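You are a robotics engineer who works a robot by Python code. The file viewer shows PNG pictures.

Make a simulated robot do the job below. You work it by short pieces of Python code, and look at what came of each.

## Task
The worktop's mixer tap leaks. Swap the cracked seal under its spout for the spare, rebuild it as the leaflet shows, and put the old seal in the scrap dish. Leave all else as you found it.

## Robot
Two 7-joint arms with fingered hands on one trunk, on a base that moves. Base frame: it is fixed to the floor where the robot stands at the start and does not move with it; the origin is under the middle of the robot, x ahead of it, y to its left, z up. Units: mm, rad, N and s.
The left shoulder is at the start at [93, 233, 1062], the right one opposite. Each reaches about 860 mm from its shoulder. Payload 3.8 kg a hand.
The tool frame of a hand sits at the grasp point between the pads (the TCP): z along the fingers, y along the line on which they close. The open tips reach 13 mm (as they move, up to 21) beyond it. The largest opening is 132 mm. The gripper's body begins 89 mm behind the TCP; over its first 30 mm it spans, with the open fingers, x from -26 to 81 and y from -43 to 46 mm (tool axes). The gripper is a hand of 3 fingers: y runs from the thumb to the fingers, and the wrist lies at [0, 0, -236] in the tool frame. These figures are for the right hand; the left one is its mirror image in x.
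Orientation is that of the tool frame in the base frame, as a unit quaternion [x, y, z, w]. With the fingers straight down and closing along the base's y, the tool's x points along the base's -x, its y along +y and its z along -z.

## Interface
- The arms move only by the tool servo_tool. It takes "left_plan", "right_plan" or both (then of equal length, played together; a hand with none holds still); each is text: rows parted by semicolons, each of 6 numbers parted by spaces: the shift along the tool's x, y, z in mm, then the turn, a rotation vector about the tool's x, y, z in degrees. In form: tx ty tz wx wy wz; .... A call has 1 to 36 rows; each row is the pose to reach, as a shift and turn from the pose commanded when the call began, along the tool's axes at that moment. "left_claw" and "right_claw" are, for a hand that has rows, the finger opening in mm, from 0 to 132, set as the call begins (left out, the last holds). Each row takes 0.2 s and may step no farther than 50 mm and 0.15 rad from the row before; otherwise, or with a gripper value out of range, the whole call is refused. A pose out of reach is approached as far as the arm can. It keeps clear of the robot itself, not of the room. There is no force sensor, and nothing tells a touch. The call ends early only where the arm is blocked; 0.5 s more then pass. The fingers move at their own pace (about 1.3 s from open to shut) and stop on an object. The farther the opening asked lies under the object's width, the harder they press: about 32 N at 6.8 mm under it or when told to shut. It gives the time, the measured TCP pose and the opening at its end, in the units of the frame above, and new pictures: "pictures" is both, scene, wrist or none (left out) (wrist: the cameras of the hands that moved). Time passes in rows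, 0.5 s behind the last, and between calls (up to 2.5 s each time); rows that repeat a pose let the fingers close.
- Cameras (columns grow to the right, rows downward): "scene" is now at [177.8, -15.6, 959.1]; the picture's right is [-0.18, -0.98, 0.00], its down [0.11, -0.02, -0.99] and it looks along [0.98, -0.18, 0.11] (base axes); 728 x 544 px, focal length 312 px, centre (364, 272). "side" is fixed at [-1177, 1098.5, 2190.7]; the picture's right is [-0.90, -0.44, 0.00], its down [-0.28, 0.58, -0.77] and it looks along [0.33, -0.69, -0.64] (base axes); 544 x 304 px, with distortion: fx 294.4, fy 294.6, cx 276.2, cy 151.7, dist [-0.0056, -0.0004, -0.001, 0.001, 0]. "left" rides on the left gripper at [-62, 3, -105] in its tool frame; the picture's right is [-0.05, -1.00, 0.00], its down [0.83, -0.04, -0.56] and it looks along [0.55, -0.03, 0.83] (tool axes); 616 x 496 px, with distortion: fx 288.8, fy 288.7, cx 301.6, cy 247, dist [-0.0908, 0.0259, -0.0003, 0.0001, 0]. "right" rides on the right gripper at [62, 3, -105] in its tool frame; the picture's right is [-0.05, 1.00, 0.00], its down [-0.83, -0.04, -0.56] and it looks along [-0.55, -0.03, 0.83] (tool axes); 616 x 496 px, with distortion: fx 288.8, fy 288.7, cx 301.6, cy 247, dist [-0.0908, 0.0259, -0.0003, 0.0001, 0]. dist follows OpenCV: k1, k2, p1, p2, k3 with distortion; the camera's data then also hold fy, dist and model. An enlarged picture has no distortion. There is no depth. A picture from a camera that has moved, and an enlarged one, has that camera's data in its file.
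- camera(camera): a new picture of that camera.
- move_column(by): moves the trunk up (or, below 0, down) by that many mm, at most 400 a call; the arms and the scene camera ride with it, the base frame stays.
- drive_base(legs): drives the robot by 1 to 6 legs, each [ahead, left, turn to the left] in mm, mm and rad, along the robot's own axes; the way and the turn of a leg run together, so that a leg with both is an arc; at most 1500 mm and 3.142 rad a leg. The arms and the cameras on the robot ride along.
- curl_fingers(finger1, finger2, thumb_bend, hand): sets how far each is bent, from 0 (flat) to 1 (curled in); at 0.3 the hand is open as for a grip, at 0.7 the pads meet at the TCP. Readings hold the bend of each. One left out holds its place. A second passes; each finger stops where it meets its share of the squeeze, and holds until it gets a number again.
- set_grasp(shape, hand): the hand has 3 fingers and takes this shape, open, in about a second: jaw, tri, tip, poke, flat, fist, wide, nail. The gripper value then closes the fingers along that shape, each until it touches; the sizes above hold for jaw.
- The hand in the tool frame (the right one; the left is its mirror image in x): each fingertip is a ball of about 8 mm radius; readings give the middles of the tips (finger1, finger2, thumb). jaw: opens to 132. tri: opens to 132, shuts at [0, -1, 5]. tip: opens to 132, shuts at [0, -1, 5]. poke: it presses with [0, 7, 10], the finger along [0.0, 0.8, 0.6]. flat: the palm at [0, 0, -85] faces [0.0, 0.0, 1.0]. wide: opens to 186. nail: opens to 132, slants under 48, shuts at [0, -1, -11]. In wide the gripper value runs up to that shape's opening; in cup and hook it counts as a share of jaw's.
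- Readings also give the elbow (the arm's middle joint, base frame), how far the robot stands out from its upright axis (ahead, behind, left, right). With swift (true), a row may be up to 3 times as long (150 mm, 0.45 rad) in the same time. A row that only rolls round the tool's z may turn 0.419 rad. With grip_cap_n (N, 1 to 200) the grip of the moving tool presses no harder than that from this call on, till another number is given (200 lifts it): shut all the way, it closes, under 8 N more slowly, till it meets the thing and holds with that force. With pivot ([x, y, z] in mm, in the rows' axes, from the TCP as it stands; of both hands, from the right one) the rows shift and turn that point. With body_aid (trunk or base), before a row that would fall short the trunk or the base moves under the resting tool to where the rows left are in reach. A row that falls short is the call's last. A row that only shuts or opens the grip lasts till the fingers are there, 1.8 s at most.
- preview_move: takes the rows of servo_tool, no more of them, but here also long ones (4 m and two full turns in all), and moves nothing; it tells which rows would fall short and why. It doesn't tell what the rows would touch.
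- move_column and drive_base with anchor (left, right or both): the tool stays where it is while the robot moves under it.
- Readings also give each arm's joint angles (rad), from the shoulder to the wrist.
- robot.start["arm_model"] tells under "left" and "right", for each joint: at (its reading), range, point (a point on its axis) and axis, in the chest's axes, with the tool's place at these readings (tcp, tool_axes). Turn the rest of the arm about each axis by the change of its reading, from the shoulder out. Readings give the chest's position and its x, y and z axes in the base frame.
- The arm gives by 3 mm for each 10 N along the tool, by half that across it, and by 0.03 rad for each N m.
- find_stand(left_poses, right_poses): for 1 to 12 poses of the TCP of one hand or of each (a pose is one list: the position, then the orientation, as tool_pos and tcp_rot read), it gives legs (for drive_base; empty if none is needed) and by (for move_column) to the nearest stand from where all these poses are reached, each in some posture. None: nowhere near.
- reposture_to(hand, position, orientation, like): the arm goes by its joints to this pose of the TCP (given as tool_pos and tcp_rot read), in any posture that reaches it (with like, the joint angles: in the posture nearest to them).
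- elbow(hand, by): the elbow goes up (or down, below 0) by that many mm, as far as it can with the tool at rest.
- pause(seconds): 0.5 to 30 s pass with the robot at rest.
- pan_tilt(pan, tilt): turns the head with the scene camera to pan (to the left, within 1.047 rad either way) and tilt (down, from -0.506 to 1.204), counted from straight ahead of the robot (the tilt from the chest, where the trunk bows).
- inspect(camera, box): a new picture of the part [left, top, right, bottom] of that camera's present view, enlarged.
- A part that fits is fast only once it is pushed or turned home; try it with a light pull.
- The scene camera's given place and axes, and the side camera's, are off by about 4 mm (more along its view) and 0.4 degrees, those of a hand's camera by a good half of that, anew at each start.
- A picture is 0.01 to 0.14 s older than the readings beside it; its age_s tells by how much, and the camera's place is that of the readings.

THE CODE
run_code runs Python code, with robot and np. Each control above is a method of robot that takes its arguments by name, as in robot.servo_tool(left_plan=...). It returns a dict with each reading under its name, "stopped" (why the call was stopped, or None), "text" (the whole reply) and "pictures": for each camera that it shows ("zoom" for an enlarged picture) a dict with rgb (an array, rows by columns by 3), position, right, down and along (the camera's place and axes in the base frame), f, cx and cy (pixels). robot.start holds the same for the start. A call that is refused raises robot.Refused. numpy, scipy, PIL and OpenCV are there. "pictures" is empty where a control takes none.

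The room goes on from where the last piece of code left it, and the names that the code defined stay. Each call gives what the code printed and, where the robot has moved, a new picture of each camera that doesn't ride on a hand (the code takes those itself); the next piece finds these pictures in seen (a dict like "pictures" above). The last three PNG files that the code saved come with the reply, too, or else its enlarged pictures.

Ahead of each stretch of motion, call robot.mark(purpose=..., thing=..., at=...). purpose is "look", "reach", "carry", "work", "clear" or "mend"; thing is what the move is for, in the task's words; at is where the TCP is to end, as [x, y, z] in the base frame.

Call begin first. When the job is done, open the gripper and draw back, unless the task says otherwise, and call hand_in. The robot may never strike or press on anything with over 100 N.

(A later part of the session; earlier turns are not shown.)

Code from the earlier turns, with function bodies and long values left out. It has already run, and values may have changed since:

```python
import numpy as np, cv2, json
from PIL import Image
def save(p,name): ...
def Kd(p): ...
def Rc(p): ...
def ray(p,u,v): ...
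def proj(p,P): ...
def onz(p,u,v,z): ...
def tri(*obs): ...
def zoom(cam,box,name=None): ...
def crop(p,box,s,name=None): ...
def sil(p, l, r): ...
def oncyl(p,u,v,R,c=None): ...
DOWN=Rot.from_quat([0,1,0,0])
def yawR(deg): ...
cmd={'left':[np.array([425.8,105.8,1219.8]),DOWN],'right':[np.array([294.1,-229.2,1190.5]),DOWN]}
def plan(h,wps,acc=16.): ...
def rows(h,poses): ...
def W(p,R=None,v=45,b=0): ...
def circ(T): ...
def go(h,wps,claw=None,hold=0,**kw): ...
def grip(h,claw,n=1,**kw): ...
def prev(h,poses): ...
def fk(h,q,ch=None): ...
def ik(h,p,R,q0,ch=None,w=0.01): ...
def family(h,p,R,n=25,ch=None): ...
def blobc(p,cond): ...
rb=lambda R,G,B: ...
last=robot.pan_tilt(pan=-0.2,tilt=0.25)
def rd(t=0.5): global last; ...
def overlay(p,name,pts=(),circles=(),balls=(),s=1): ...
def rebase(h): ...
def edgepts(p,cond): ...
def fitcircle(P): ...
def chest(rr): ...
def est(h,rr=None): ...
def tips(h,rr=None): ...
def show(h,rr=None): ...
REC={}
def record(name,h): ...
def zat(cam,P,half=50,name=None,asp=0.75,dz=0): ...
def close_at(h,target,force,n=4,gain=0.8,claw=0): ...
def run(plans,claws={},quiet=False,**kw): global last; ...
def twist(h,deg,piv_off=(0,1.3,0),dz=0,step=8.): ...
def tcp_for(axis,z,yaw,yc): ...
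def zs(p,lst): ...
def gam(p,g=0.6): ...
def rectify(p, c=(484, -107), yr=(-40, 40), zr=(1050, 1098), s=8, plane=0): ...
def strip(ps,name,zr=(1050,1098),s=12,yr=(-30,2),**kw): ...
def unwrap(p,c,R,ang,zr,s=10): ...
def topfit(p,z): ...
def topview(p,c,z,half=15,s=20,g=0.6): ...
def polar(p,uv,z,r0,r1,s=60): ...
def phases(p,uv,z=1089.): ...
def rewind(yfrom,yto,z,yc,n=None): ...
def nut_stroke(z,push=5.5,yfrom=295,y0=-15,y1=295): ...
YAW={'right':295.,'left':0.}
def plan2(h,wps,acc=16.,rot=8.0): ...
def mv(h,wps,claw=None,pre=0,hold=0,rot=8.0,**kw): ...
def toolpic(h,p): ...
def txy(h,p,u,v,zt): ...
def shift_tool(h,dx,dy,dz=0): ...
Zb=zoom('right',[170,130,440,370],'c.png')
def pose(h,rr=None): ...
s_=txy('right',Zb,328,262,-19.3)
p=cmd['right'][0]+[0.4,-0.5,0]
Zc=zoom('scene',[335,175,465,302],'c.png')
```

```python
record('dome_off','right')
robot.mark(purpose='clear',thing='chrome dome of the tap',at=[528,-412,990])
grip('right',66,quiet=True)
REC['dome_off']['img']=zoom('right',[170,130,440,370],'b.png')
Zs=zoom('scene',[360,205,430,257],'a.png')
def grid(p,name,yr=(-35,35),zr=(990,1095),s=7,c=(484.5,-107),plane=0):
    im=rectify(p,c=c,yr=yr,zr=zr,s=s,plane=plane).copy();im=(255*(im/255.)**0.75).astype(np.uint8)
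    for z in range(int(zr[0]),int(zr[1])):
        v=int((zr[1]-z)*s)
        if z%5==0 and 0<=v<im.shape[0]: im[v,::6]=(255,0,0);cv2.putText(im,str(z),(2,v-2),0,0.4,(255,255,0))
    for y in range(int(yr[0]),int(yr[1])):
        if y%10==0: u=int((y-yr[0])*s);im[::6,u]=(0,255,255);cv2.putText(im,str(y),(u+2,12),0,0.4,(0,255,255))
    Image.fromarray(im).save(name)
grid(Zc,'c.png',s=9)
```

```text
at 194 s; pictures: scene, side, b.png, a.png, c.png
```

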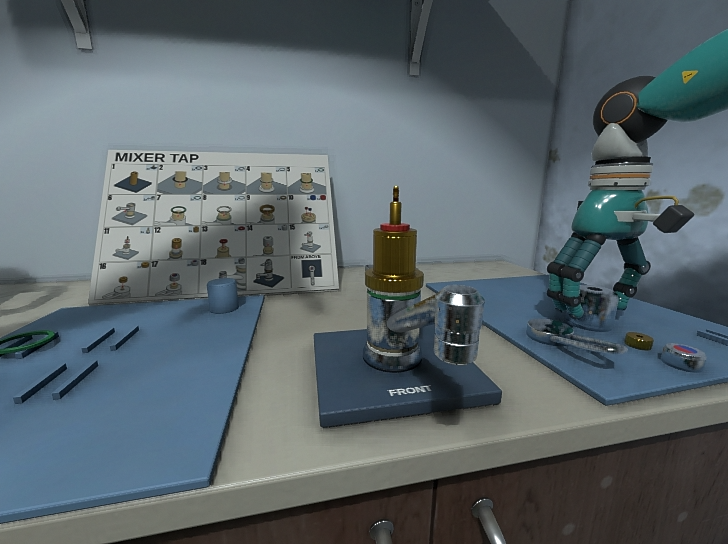

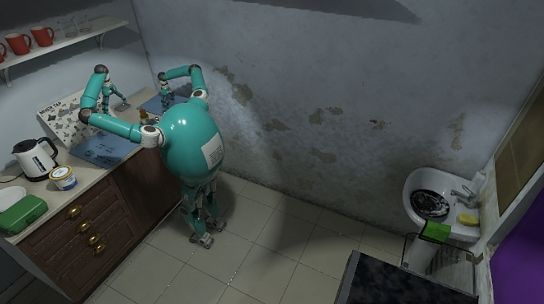

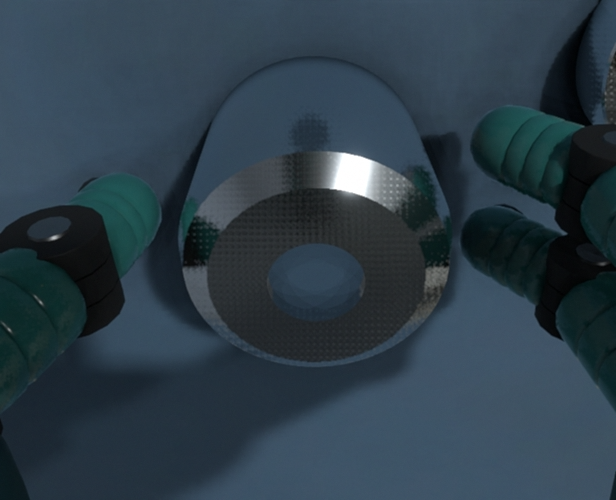

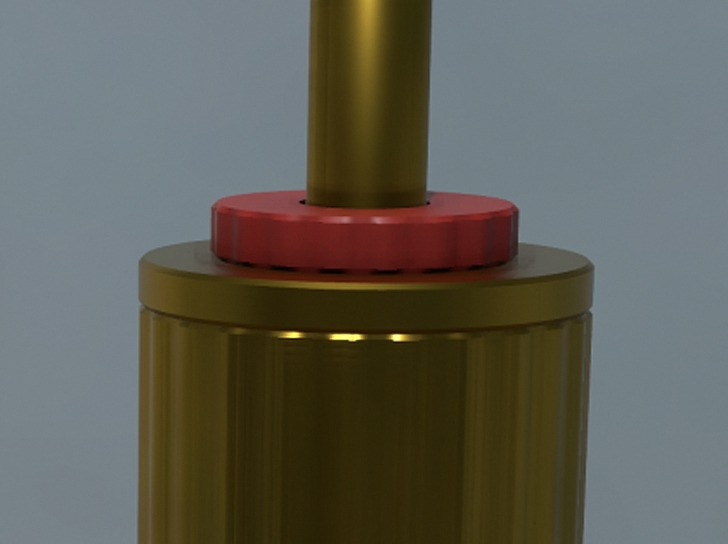

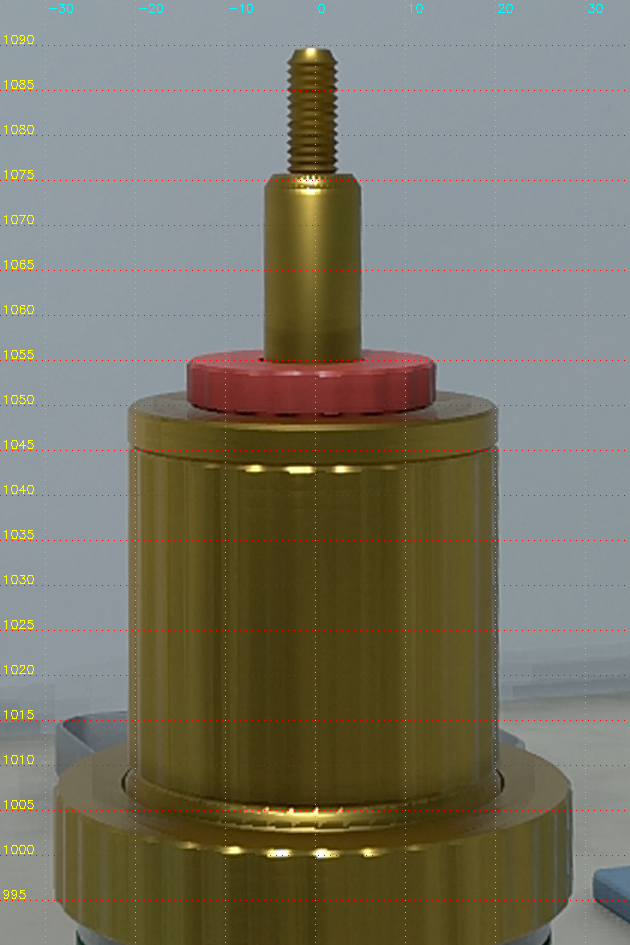

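```python
robot.mark(purpose='reach',thing='brass cartridge sleeve',at=[485,-111,1040])
cmd['right'][0]=cmd['right'][0]+[0,1.5,0]
AXR=np.array([484.6,-110.5])
p,_=tcp_for(AXR,1040,-15,0.7)
mv('right',[((528,-410.5,1005),0,35,45),((500,-250,1130),-8,45,60),((p[0],p[1],1130),-15,45,22),(p,-15,18,0)],claw=60)
Zb=zoom('right',[170,130,440,370],'b.png');Za=zoom('scene',[315,165,485,292],'a.png')
```

```text
right t 198.1 stop None cmd [ 484.42 -111.18 1040.  ] FK [ 484.64 -110.34 1041.  ] FK-cmd [0.22 0.84 1.  ] read-FK [-1.44 -0.46  0.1 ] rot err [-0.22 -0.24  0.23] open 60.3
   tips [[11.2, 38.0, 5.5], [-12.1, 37.8, 5.0], [0.2, -39.1, 3.7]] centre [ 484.86 -110.12 1036.24] R 31.4 q [2.037, 0.901, -1.681, 1.6, -1.164, 1.379, 2.859] chest [-10.2, 0.9, 1177.7]
at 198 s; pictures: scene, side, b.png, a.png
```

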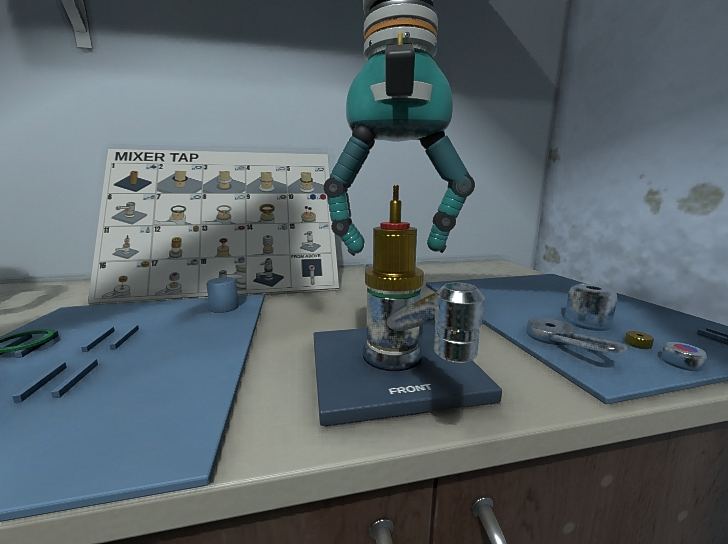

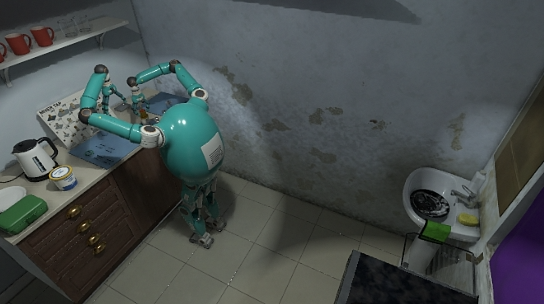

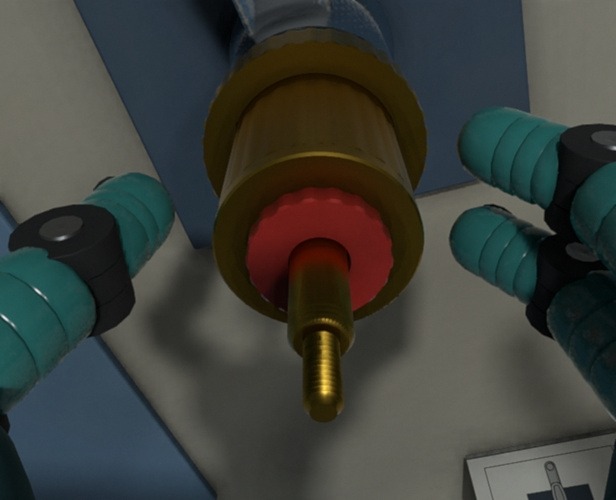

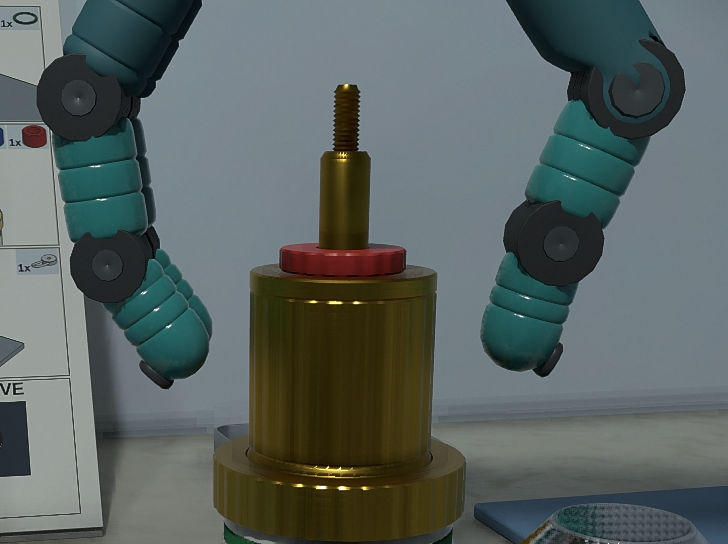

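```python
print(txy('right',Zb,319,237,-9.7))
def stroke(z,rise,y0=-15,y1=295,yc=0.7,force=32,ax=None,h='right',n=15,pre=2):
    ax=AXR if ax is None else ax
    run({h:[tcp_for(ax,z,y0,yc)]*pre},{h:0},grip_cap_n=force,quiet=True)
    ts=(np.arange(1,n+1)/n);ts=np.interp(ts,[0,1/n,2/n,1],[0,0.4/n,1.3/n,1])
    rr=run({h:[tcp_for(ax,z+rise*t,y0+(y1-y0)*t,yc) for t in ts]});YAW[h]=y1;return rr
robot.mark(purpose='work',thing='brass cartridge sleeve',at=[484,-111,1042])
S_a=zoom('scene',[345,175,455,305])
stroke(1040,2.0)
S_b=zoom('scene',[345,175,455,305]);Zb=zoom('right',[170,130,440,370],'b.png')
strip([S_a,S_b],'a.png',zr=(995,1095),s=8,yr=(-35,35))
```

```text
[ 1.22  1.42 -9.7 ]
right t 203.3 stop None cmd [ 483.97 -110.8  1042.  ] FK [ 484.15 -108.41 1041.78] FK-cmd [ 0.19  2.39 -0.22] read-FK [ 0.65 -1.99 -0.88] rot err [ 0.19 -0.22  0.34] open 33.9
   tips [[11.1, 23.4, 5.1], [-11.4, 23.7, 4.8], [-0.8, -25.4, 2.9]] centre [ 484.7  -108.65 1037.55] R 17.8 q [1.74, 0.867, -1.243, 1.592, -1.405, 1.642, -2.477] chest [-11.7, 0.6, 1178.8]
at 203 s; pictures: scene, side, b.png, a.png
```

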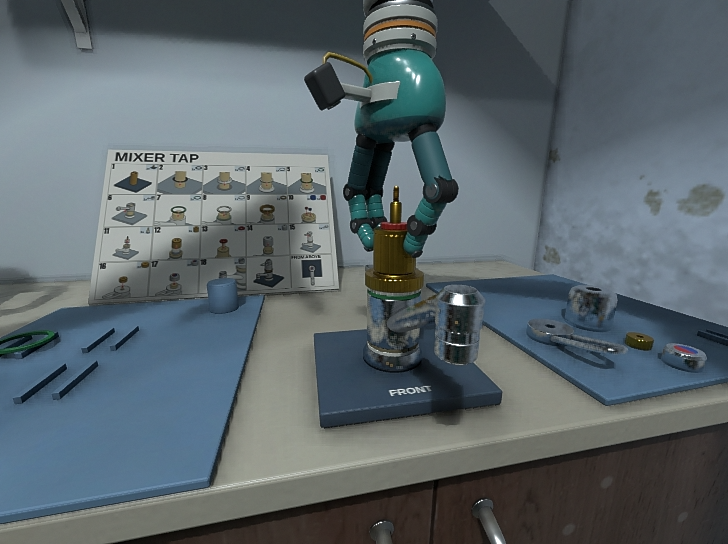

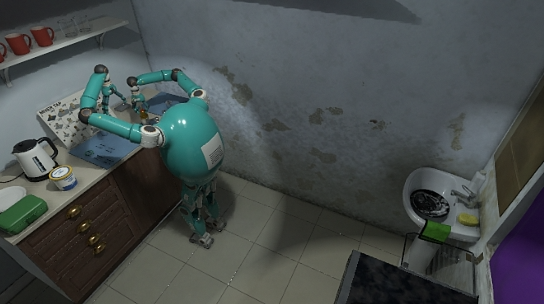

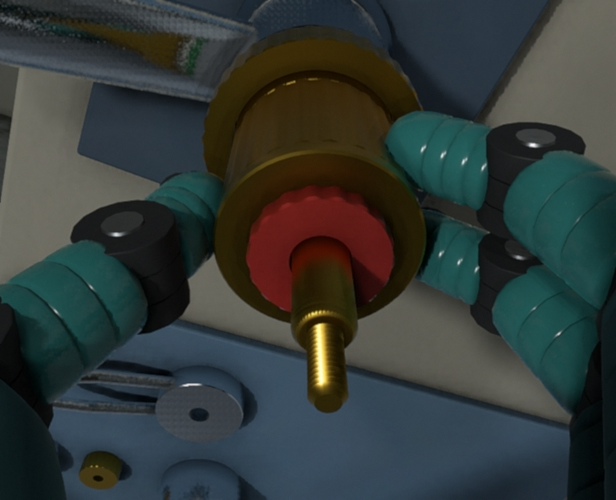

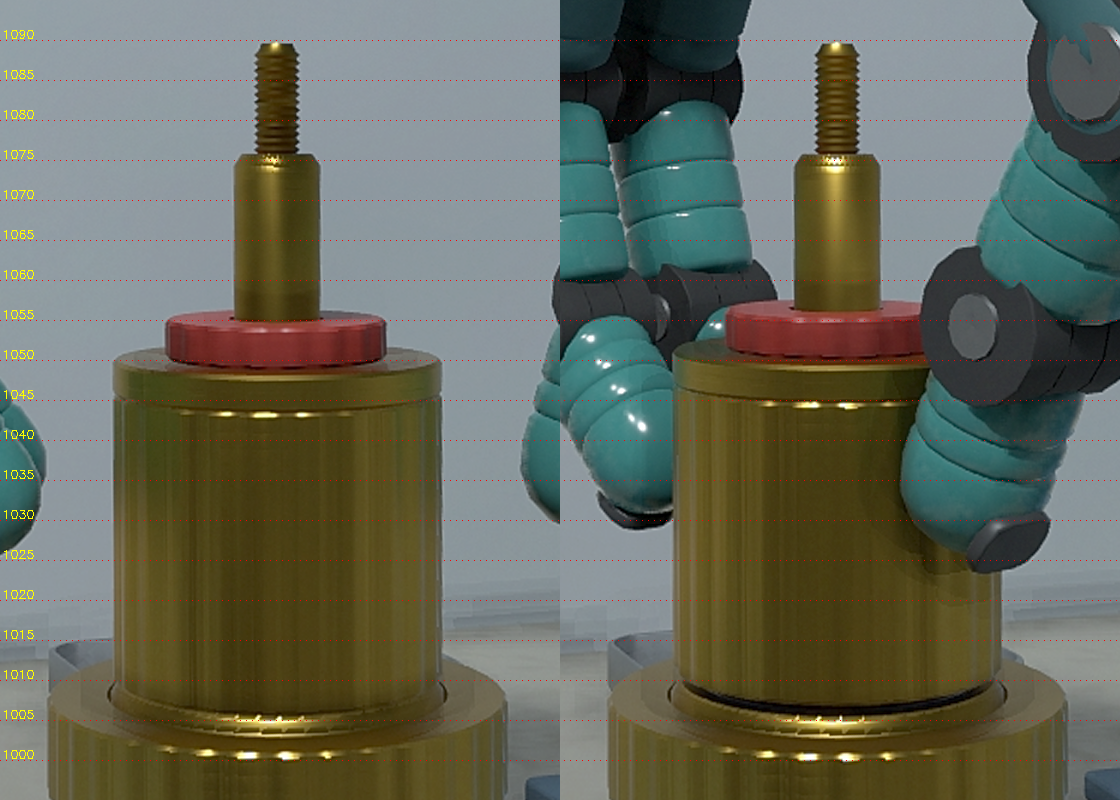

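```python
def restroke(z,rise,opening,thing,y0=-15,y1=295,yc=0.7,force=32,test=0,ax=None,h='right'):
    ax=AXR if ax is None else ax
    robot.mark(purpose='reach',thing=thing,at=[ax[0],ax[1],z])
    yf=YAW[h];n=int(np.ceil(abs(y0-yf)/22.8))
    run({h:[tcp_for(ax,z,yf,yc)]*2+[tcp_for(ax,z,yf+(y0-yf)*k/n,yc) for k in range(1,n+1)]},{h:opening},quiet=True)
    robot.mark(purpose='work',thing=thing,at=[ax[0],ax[1],z+rise+test])
    run({h:[tcp_for(ax,z,y0,yc)]*1},{h:0},grip_cap_n=force,quiet=True)
    n=int(np.ceil(abs(y1-y0)/22.8))+1;ts=(np.arange(1,n+1)/n);ts=np.interp(ts,[0,1/n,2/n,1],[0,0.4/n,1.3/n,1])
    ps=[tcp_for(ax,z+rise*t,y0+(y1-y0)*t,yc) for t in ts]
    if test: ps+=[tcp_for(ax,z+rise+test*t,y1,yc) for t in (0.5,1)]
    rr=run({h:ps});YAW[h]=y1;return rr
restroke(1041.2,1.6,50,'brass cartridge sleeve')
S_c=zoom('scene',[345,175,455,305])
restroke(1042.5,1.6,50,'brass cartridge sleeve',test=3)
S_d=zoom('scene',[345,175,455,305])
strip([S_a,S_c,S_d],'a.png',zr=(995,1095),s=7,yr=(-35,35))
```

```text
right t 212.8 stop None cmd [ 483.97 -110.8  1042.8 ] FK [ 483.2  -109.31 1041.88] FK-cmd [-0.76  1.49 -0.92] read-FK [ 0.4  -0.59  0.82] rot err [ 0.14 -0.04  0.09] open 33.5
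   tips [[12.5, 24.7, 5.1], [-12.4, 24.8, 4.9], [-0.5, -24.0, 3.7]] centre [ 485.   -108.5  1037.32] R 18.0 q [1.735, 0.867, -1.236, 1.59, -1.407, 1.649, -2.475] chest [-12.6, 0.9, 1179.0]
right t 222.3 stop None cmd [ 483.97 -110.8  1047.1 ] FK [ 484.19 -109.78 1044.33] FK-cmd [ 0.22  1.01 -2.77] read-FK [-1.19 -0.22  0.17] rot err [-0.05  0.04  0.2 ] open 33.6
   tips [[11.6, 23.1, 4.9], [-12.3, 25.3, 4.9], [-0.1, -25.4, 3.8]] centre [ 486.01 -111.69 1039.79] R 18.3 q [1.74, 0.866, -1.227, 1.588, -1.407, 1.662, -2.475] chest [-11.0, 0.4, 1178.4]
at 222 s; pictures: scene, side, a.png
```

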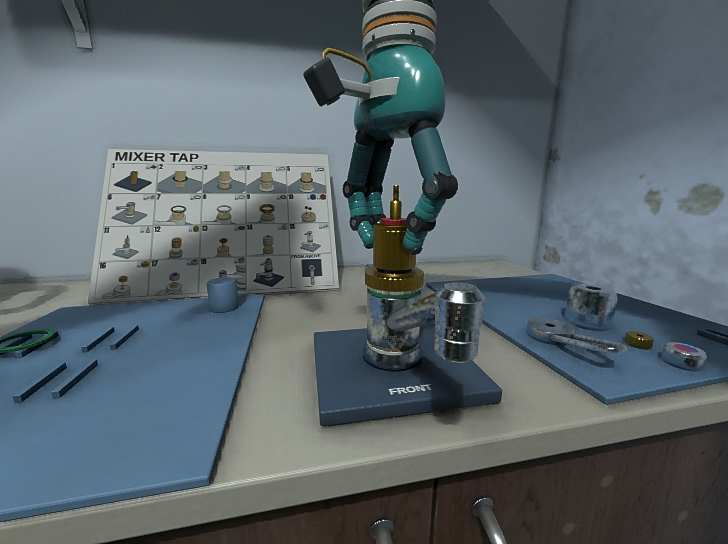

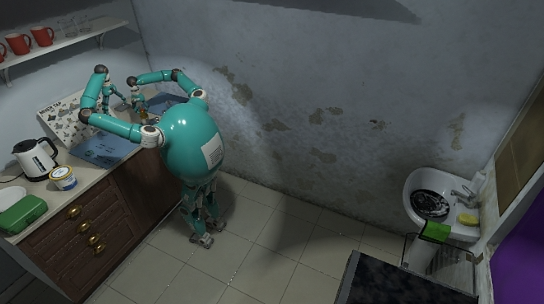

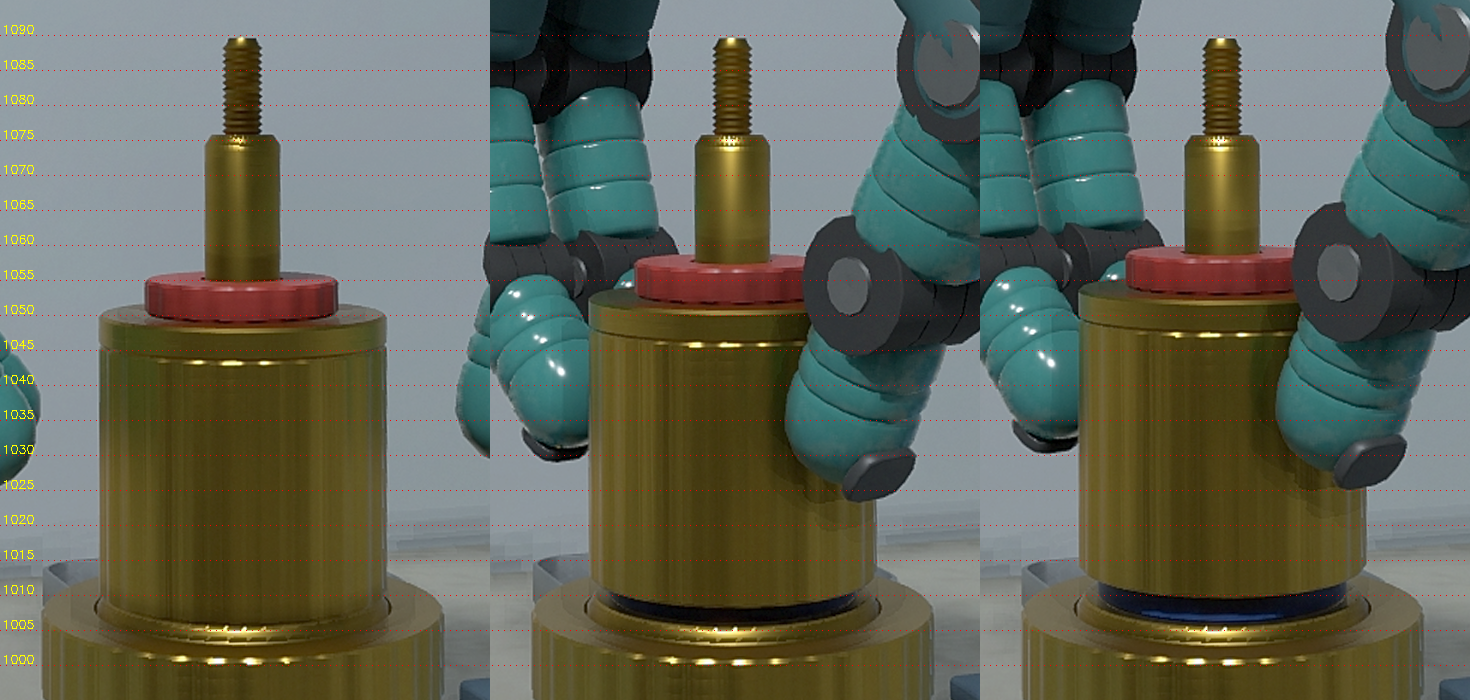

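```python
restroke(1043.6,2.0,50,'brass cartridge sleeve',test=3)
S_e=zoom('scene',[345,175,455,305])
strip([S_d,S_e],'a.png',zr=(995,1095),s=7,yr=(-35,35))
```

```text
right t 231.1 stop None cmd [ 483.97 -110.8  1048.6 ] FK [ 483.57 -107.67 1047.78] FK-cmd [-0.4   3.13 -0.82] read-FK [-0.57 -1.53 -0.98] rot err [ 0.27 -0.06  0.37] open 30.4
   tips [[12.0, 19.1, 4.4], [-12.0, 22.6, 4.6], [0.0, -21.5, 1.6]] centre [ 486.06 -109.61 1044.26] R 15.1 q [1.737, 0.864, -1.215, 1.588, -1.407, 1.667, -2.475] chest [-11.3, 0.7, 1178.7]
at 231 s; pictures: scene, side, a.png
```

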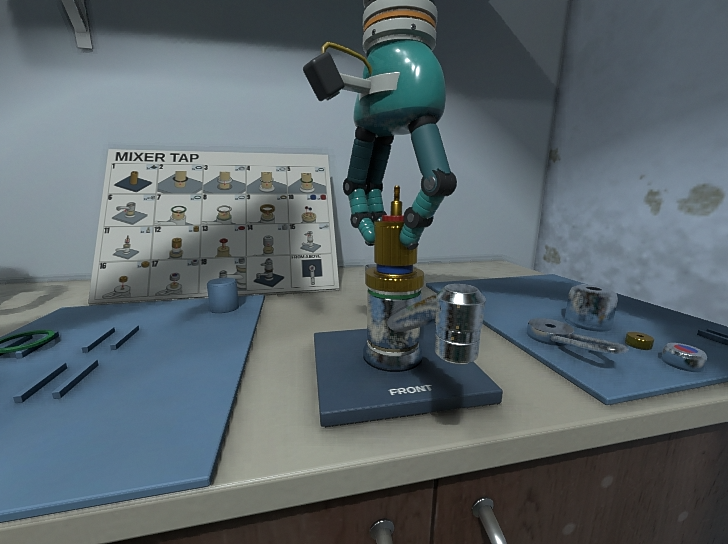

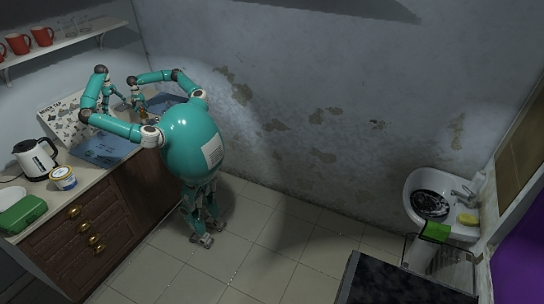

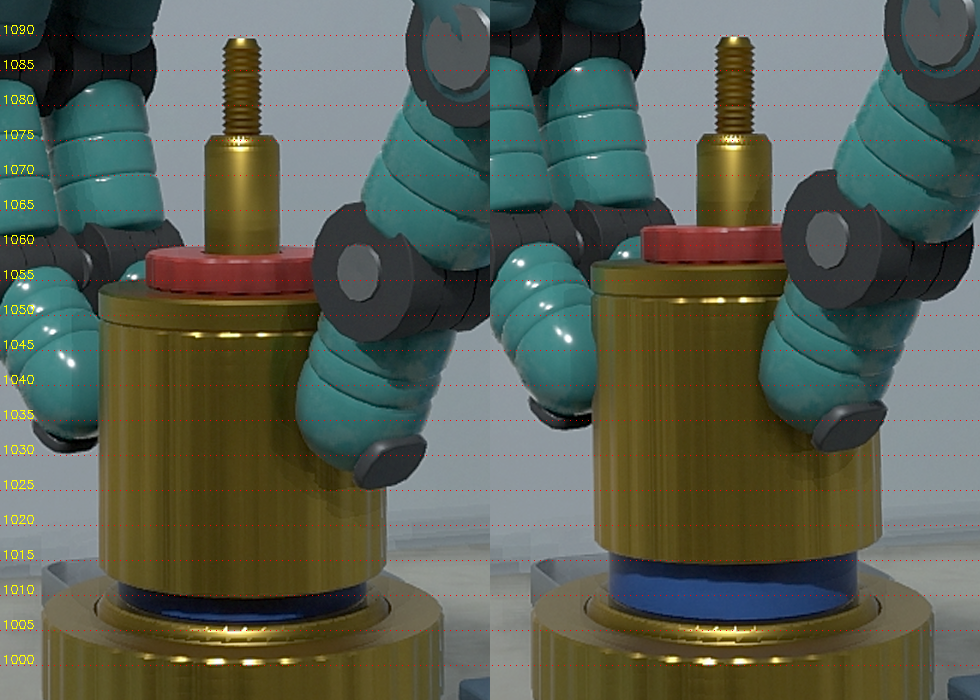

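```python
Zb=zoom('right',[170,130,440,370],'a.png')
Zl=zoom('left',[470,30,616,150],'b.png')
Za=zoom('scene',[335,175,465,302],'c.png')
```

```text
at 231 s; pictures: a.png, b.png, c.png
```

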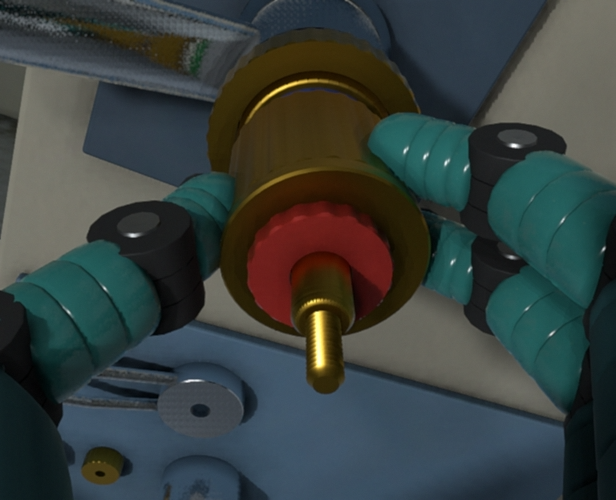

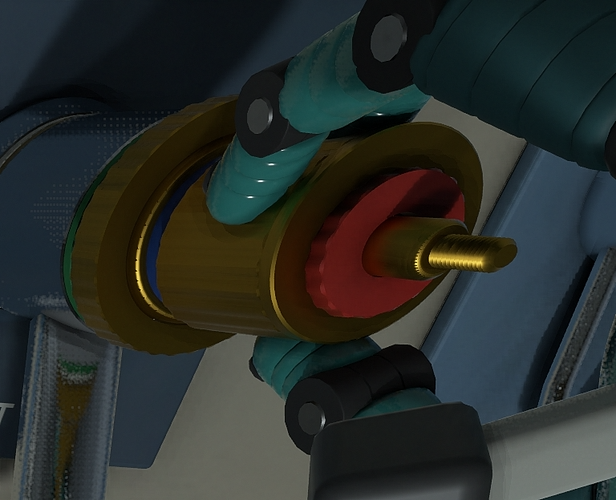

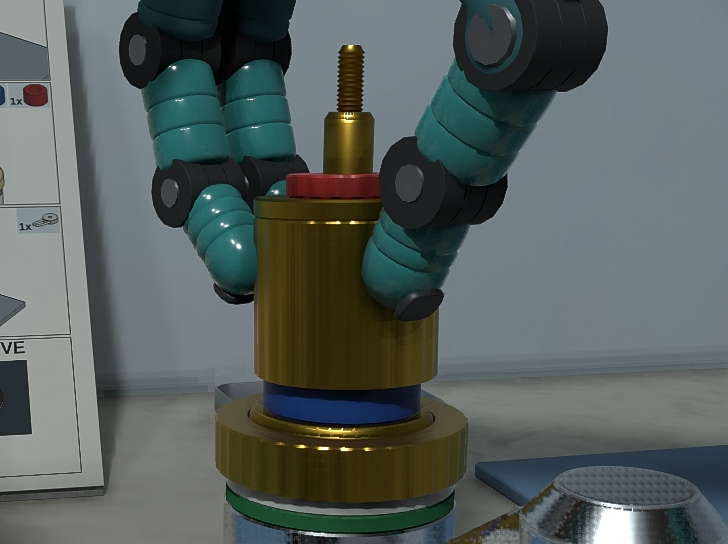

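```python
robot.mark(purpose='mend',thing='brass cartridge sleeve',at=[484,-111,1044])
run({'right':[tcp_for(AXR,z,295,0.7) for z in (1046.5,1044.8,1044.2)]},grip_cap_n=10,quiet=True)
n=14
run({'right':[tcp_for(AXR,1044.2,295,0.7)]*3+[tcp_for(AXR,1044.2,295-310*k/n,0.7) for k in range(1,n+1)]},{'right':50});YAW['right']=-15
Za=zoom('scene',[335,175,465,302],'a.png');Zb=zoom('right',[170,130,440,370],'b.png')
```

```text
right t 236.9 stop None cmd [ 484.42 -111.18 1044.2 ] FK [ 484.23 -111.04 1043.54] FK-cmd [-0.19  0.14 -0.66] read-FK [-0.33 -1.26  0.66] rot err [-0.23  0.04 -0.09] open 50.5
   tips [[12.4, 32.8, 4.9], [-12.4, 32.9, 5.1], [-0.1, -34.0, 4.8]] centre [ 484.5  -110.54 1038.56] R 26.6 q [2.021, 0.897, -1.662, 1.588, -1.168, 1.396, 2.861] chest [-11.7, 0.2, 1178.9]
at 237 s; pictures: scene, side, a.png, b.png
```

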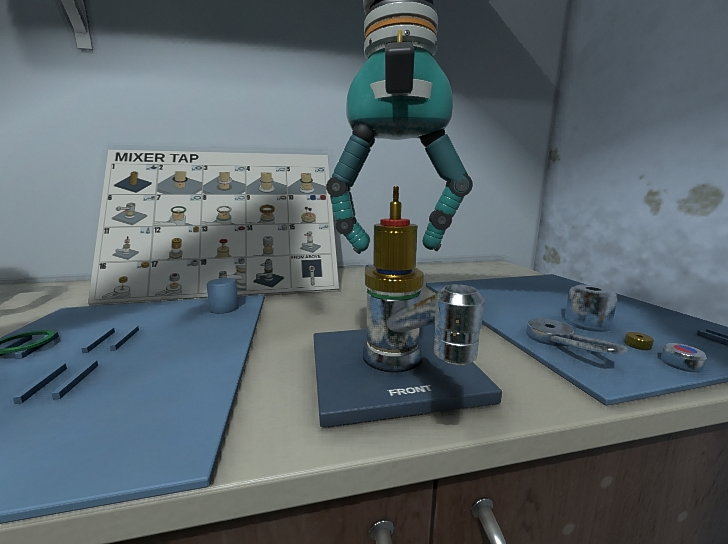

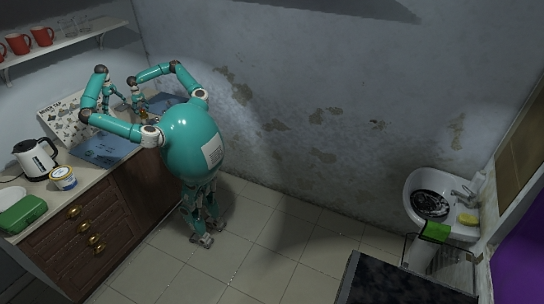

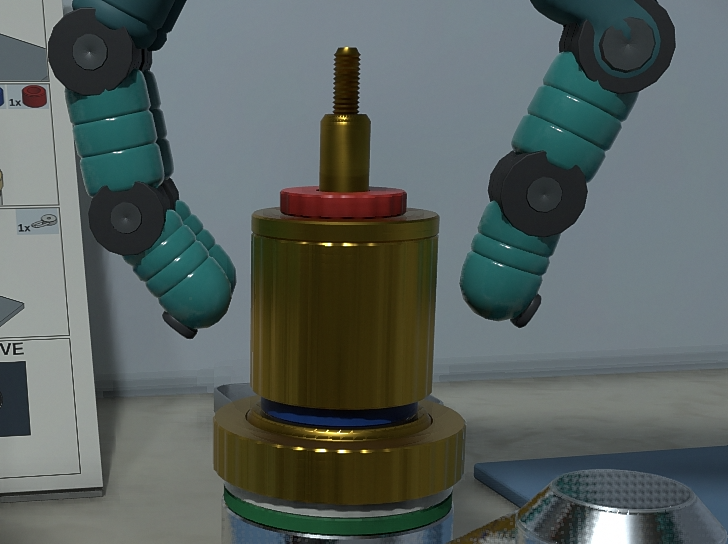

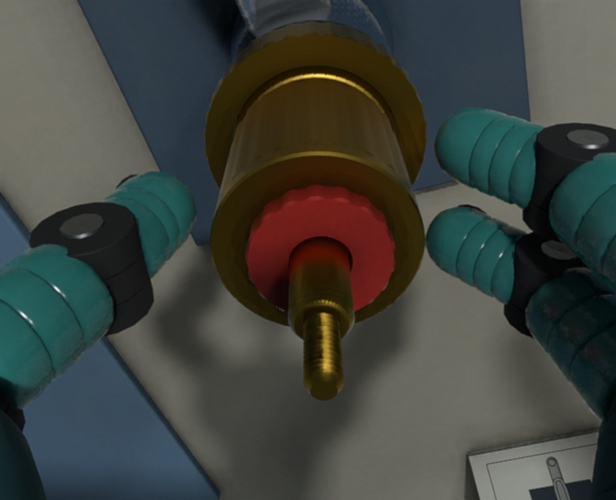

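```python
s_=txy('right',Zb,319,238,-10.6);print(s_)
p=shift_tool('right',s_[0]*0.8,(s_[1]-0.8)*0.8)
run({'right':[(p,cmd['right'][1])]*3},{'right':0},grip_cap_n=8)
record('sleeve_on','right')
robot.mark(purpose='carry',thing='brass sleeve with the red ring',at=[583,-410,936])
mv('right',[(p+[0,0,1],-6,45,0.3),(p+[0,0,16],0,6,0)])
Za=zoom('scene',[335,165,465,292],'a.png');Zb=zoom('right',[170,130,440,370],'b.png')
```

```text
[  1.57   1.41 -10.6 ]
right t 237.9 stop None cmd [ 483.33 -110.38 1044.2 ] FK [ 483.66 -110.16 1043.95] FK-cmd [ 0.33  0.22 -0.25] read-FK [1.14 0.16 0.25] rot err [-0.17  0.03  0.17] open 35.8
   tips [[12.1, 23.5, 6.1], [-12.3, 26.3, 4.2], [0.1, -28.6, 3.9]] centre [ 486.46 -111.38 1039.2 ] R 20.3 q [2.021, 0.897, -1.66, 1.59, -1.168, 1.396, 2.859] chest [-11.7, 0.3, 1178.9]
right t 240.0 stop None cmd [ 483.33 -110.38 1060.2 ] FK [ 482.92 -109.99 1060.02] FK-cmd [-0.41  0.39 -0.18] read-FK [-0.62 -0.21 -0.22] rot err [-0.19 -0.1  -0.32] open 33.6
   tips [[11.6, 22.6, 5.0], [-12.1, 25.1, 4.6], [0.0, -26.5, 3.4]] centre [ 485.69 -109.94 1055.67] R 18.7 q [2.023, 0.904, -1.616, 1.581, -1.169, 1.443, 2.609] chest [-11.6, 0.1, 1178.9]
at 240 s; pictures: scene, side, a.png, b.png
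```

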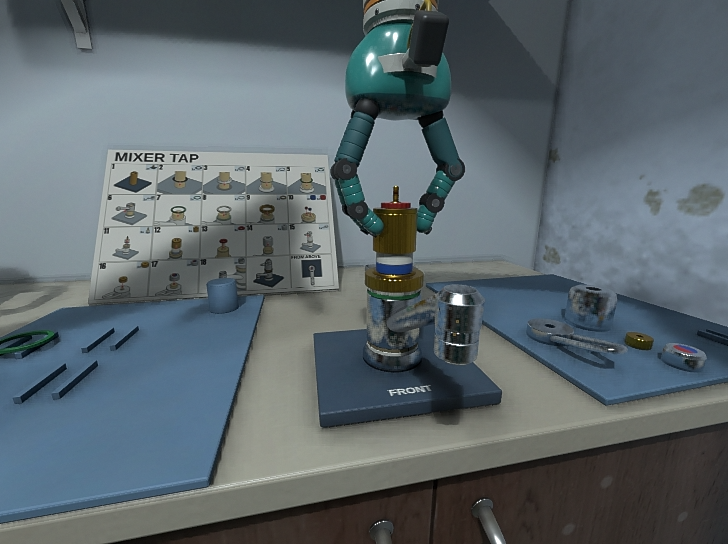

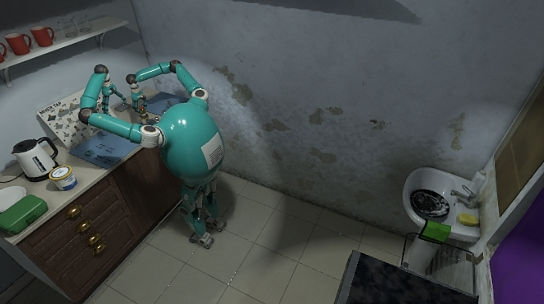

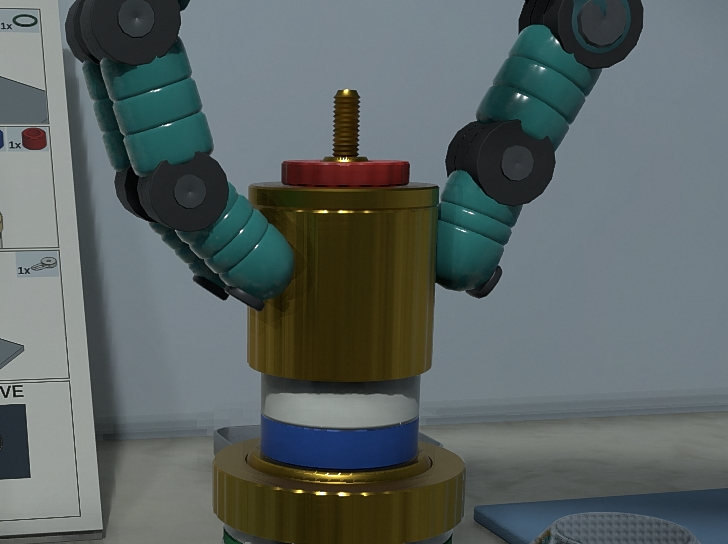

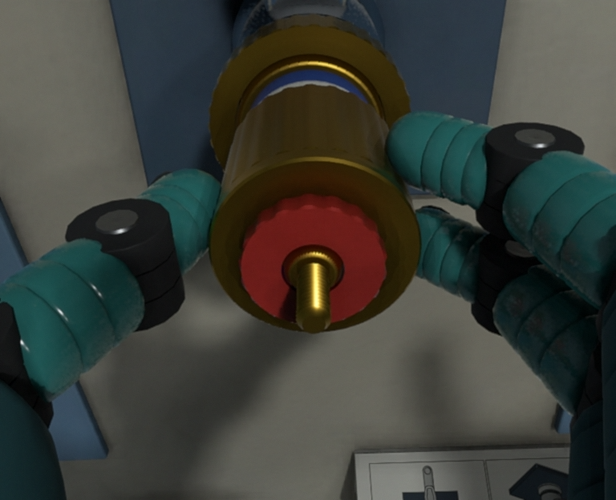

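```python
p=cmd['right'][0]+[0.5,0,0]
mv('right',[(p+[0,0,30],0,10,0.1),(p+[0,0,95],0,26,22),((530,-260,1140),0,42,70),((586,-410,1010),0,42,40),((586,-410,936.2),0,15,0)])
Za=zat('scene',(586,-410,925),45,'a.png');Zb=zoom('right',[170,130,440,370],'b.png')
Zc=zoom('scene',[335,175,465,302],'c.png')
```

```text
right t 244.3 stop None cmd [ 586.  -410.   936.2] FK [ 585.72 -408.58  935.99] FK-cmd [-0.28  1.42 -0.21] read-FK [ 1.18 -0.32  0.51] rot err [-0.21 -0.1  -0.33] open 33.4
   tips [[11.6, 22.6, 5.0], [-12.1, 25.1, 4.6], [0.0, -26.5, 3.4]] centre [ 588.49 -408.54  931.63] R 18.7 q [1.623, 1.066, -1.639, 0.93, -1.253, 1.368, 1.735] chest [-12.2, 0.5, 1177.5]
at 244 s; pictures: scene, side, a.png, b.png, c.png
```

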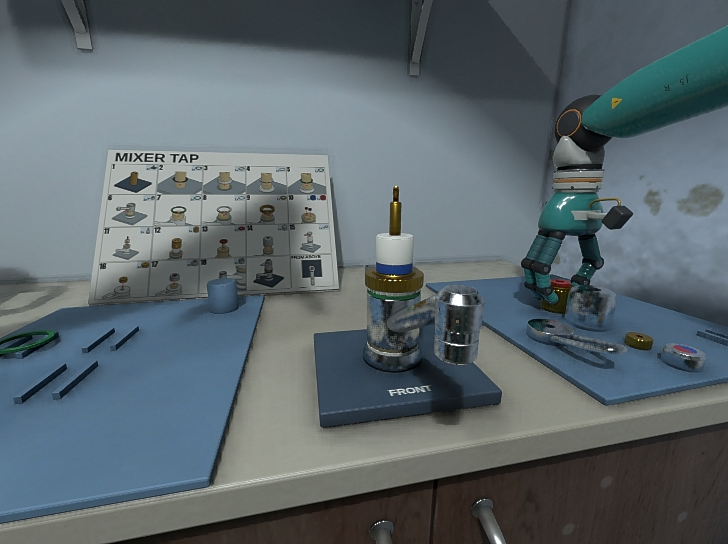

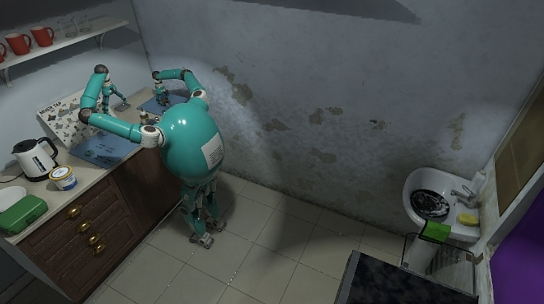

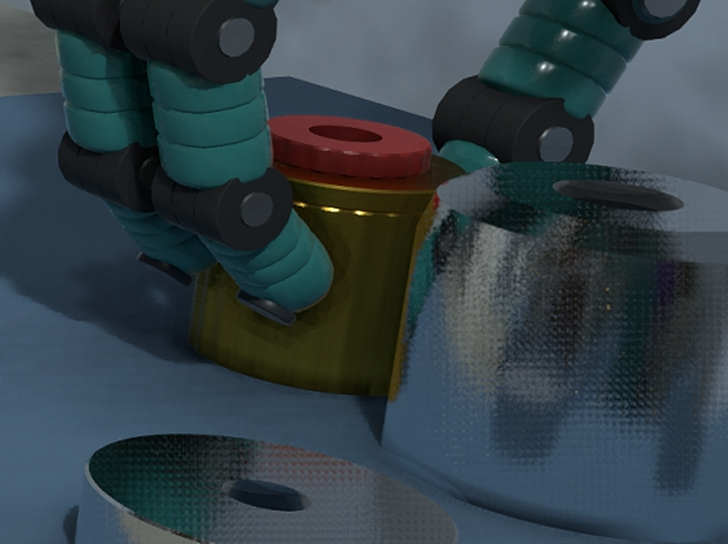

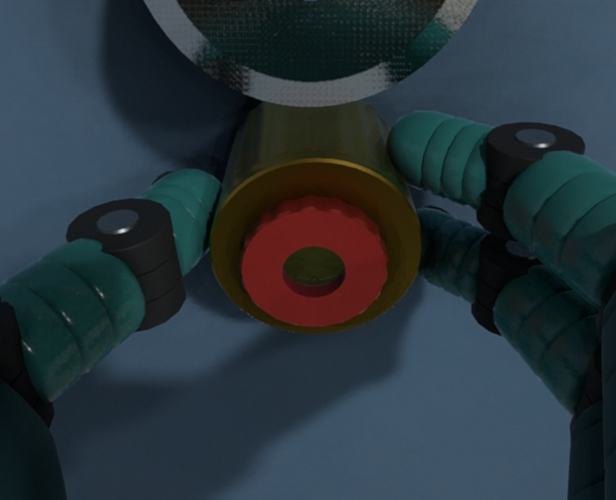

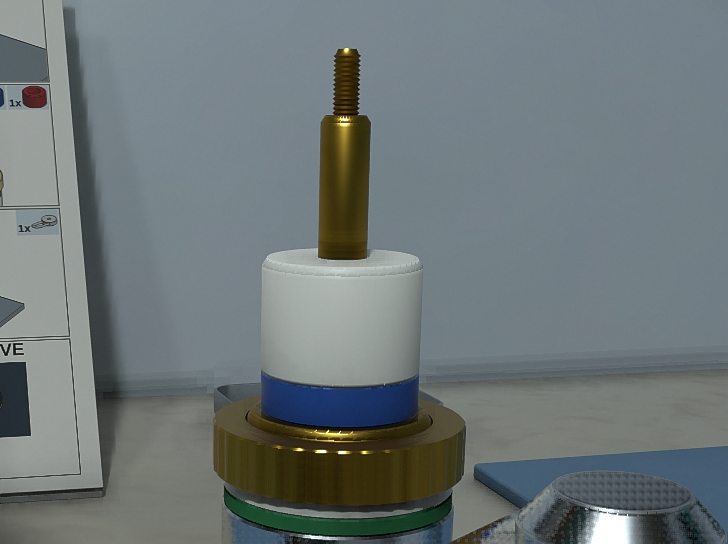

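```python
record('sleeve_off','right')
robot.mark(purpose='clear',thing='brass sleeve with the red ring',at=[586,-410,1000])
grip('right',52,quiet=True)
REC['sleeve_off']['img']=zoom('right',[170,130,440,370],'c.png')
robot.mark(purpose='reach',thing='cartridge of the tap',at=[484.3,-111,1038])
mv('right',[((586,-410,1000),0,35,40),((520,-250,1130),0,45,60),((484.2,-111.3,1130),0,45,22),((484.2,-111.3,1038),0,18,0)])
Zb=zoom('right',[170,130,440,370],'b.png');Za=zoom('scene',[335,175,465,302],'a.png')
```

```text
right t 249.1 stop None cmd [ 484.2 -111.3 1038. ] FK [ 481.93 -110.46 1038.14] FK-cmd [-2.27  0.84  0.14] read-FK [ 1.17  0.86 -0.24] rot err [ 0.1  -0.14  0.18] open 50.9
   tips [[11.4, 34.3, 5.3], [-11.7, 34.4, 5.8], [0.1, -35.9, 3.9]] centre [ 482.24 -110.27 1033.16] R 28.1 q [2.0, 0.904, -1.634, 1.606, -1.192, 1.398, 2.613] chest [-11.8, -0.4, 1177.8]
at 249 s; pictures: scene, side, c.png, b.png, a.png
```

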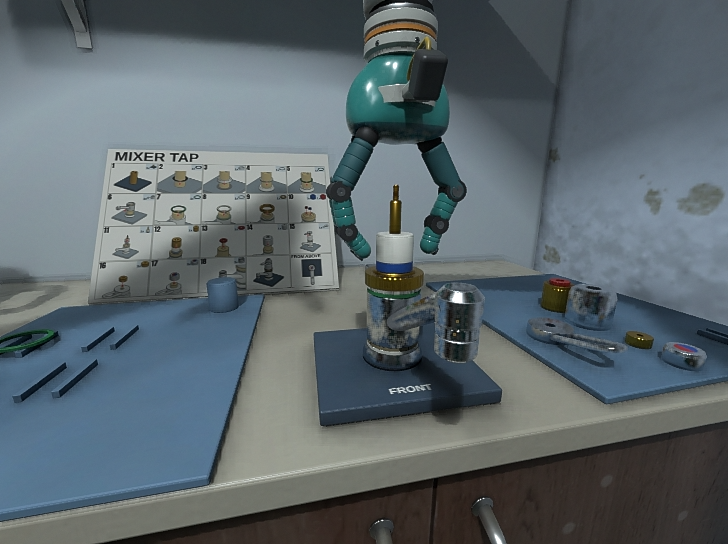

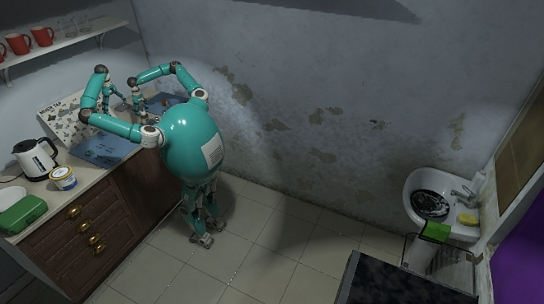

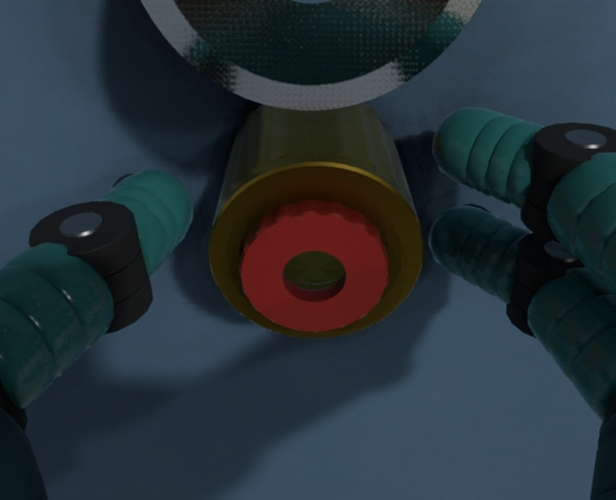

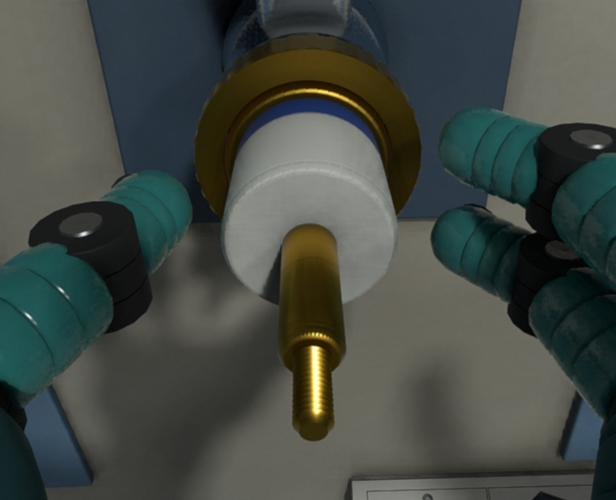

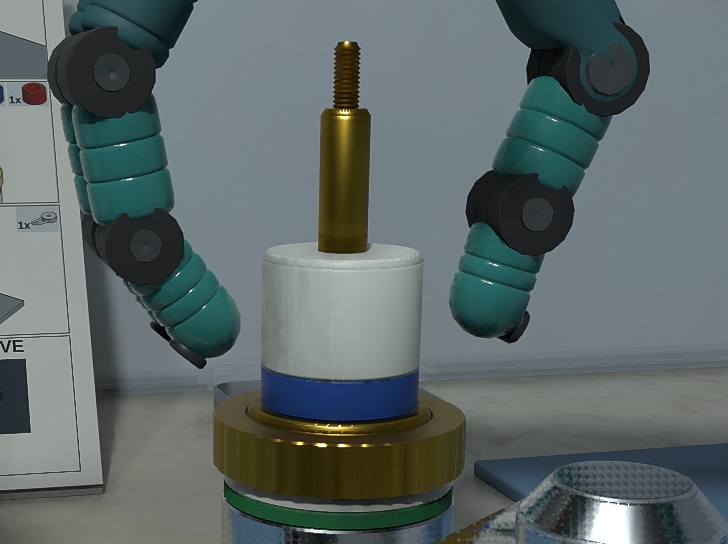

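```python
s_=txy('right',Zb,310,238,-7.2);print(s_)
p=shift_tool('right',s_[0]*0.8,(s_[1]-0.9)*0.8)
run({'right':[(p,DOWN)]*3},{'right':0},grip_cap_n=10)
record('cart_on','right');REC['cart_on']['img']=zoom('right',[170,130,440,370]);REC['cart_on']['scene']=zoom('scene',[335,175,465,302])
robot.mark(purpose='carry',thing='cartridge of the tap',at=[572,-322,935])
mv('right',[(p+[0,0,22],0,5,0)])
Za=zoom('scene',[345,215,445,290],'a.png');Zb=zoom('right',[170,100,440,340],'b.png');Zl=zoom('left',[470,40,590,140],'c.png')
```

```text
[-0.57 -0.38 -7.2 ]
right t 250.2 stop None cmd [ 484.65 -112.33 1038.  ] FK [ 482.94 -111.48 1037.43] FK-cmd [-1.71  0.85 -0.57] read-FK [-0.14  0.68  0.77] rot err [ 0.2  -0.13  0.15] open 27.5
   tips [[11.4, 21.0, 4.4], [-11.9, 22.2, 5.6], [-0.1, -24.7, 4.4]] centre [ 484.32 -111.54 1032.65] R 16.6 q [1.998, 0.906, -1.635, 1.604, -1.192, 1.396, 2.609] chest [-11.7, -0.3, 1177.8]
right t 251.6 stop None cmd [ 484.65 -112.33 1060.  ] FK [ 483.86 -113.6  1059.92] FK-cmd [-0.8  -1.27 -0.08] read-FK [ 0.74  1.1  -0.42] rot err [ 0.14 -0.07  0.1 ] open 27.9
   tips [[12.0, 19.7, 4.7], [-11.9, 22.2, 5.6], [-1.2, -23.0, 4.0]] centre [ 485.94 -112.92 1055.17] R 15.7 q [2.026, 0.915, -1.616, 1.581, -1.166, 1.442, 2.592] chest [-11.6, -0.4, 1177.8]
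at 252 s; pictures: scene, side, a.png, b.png, c.png
```

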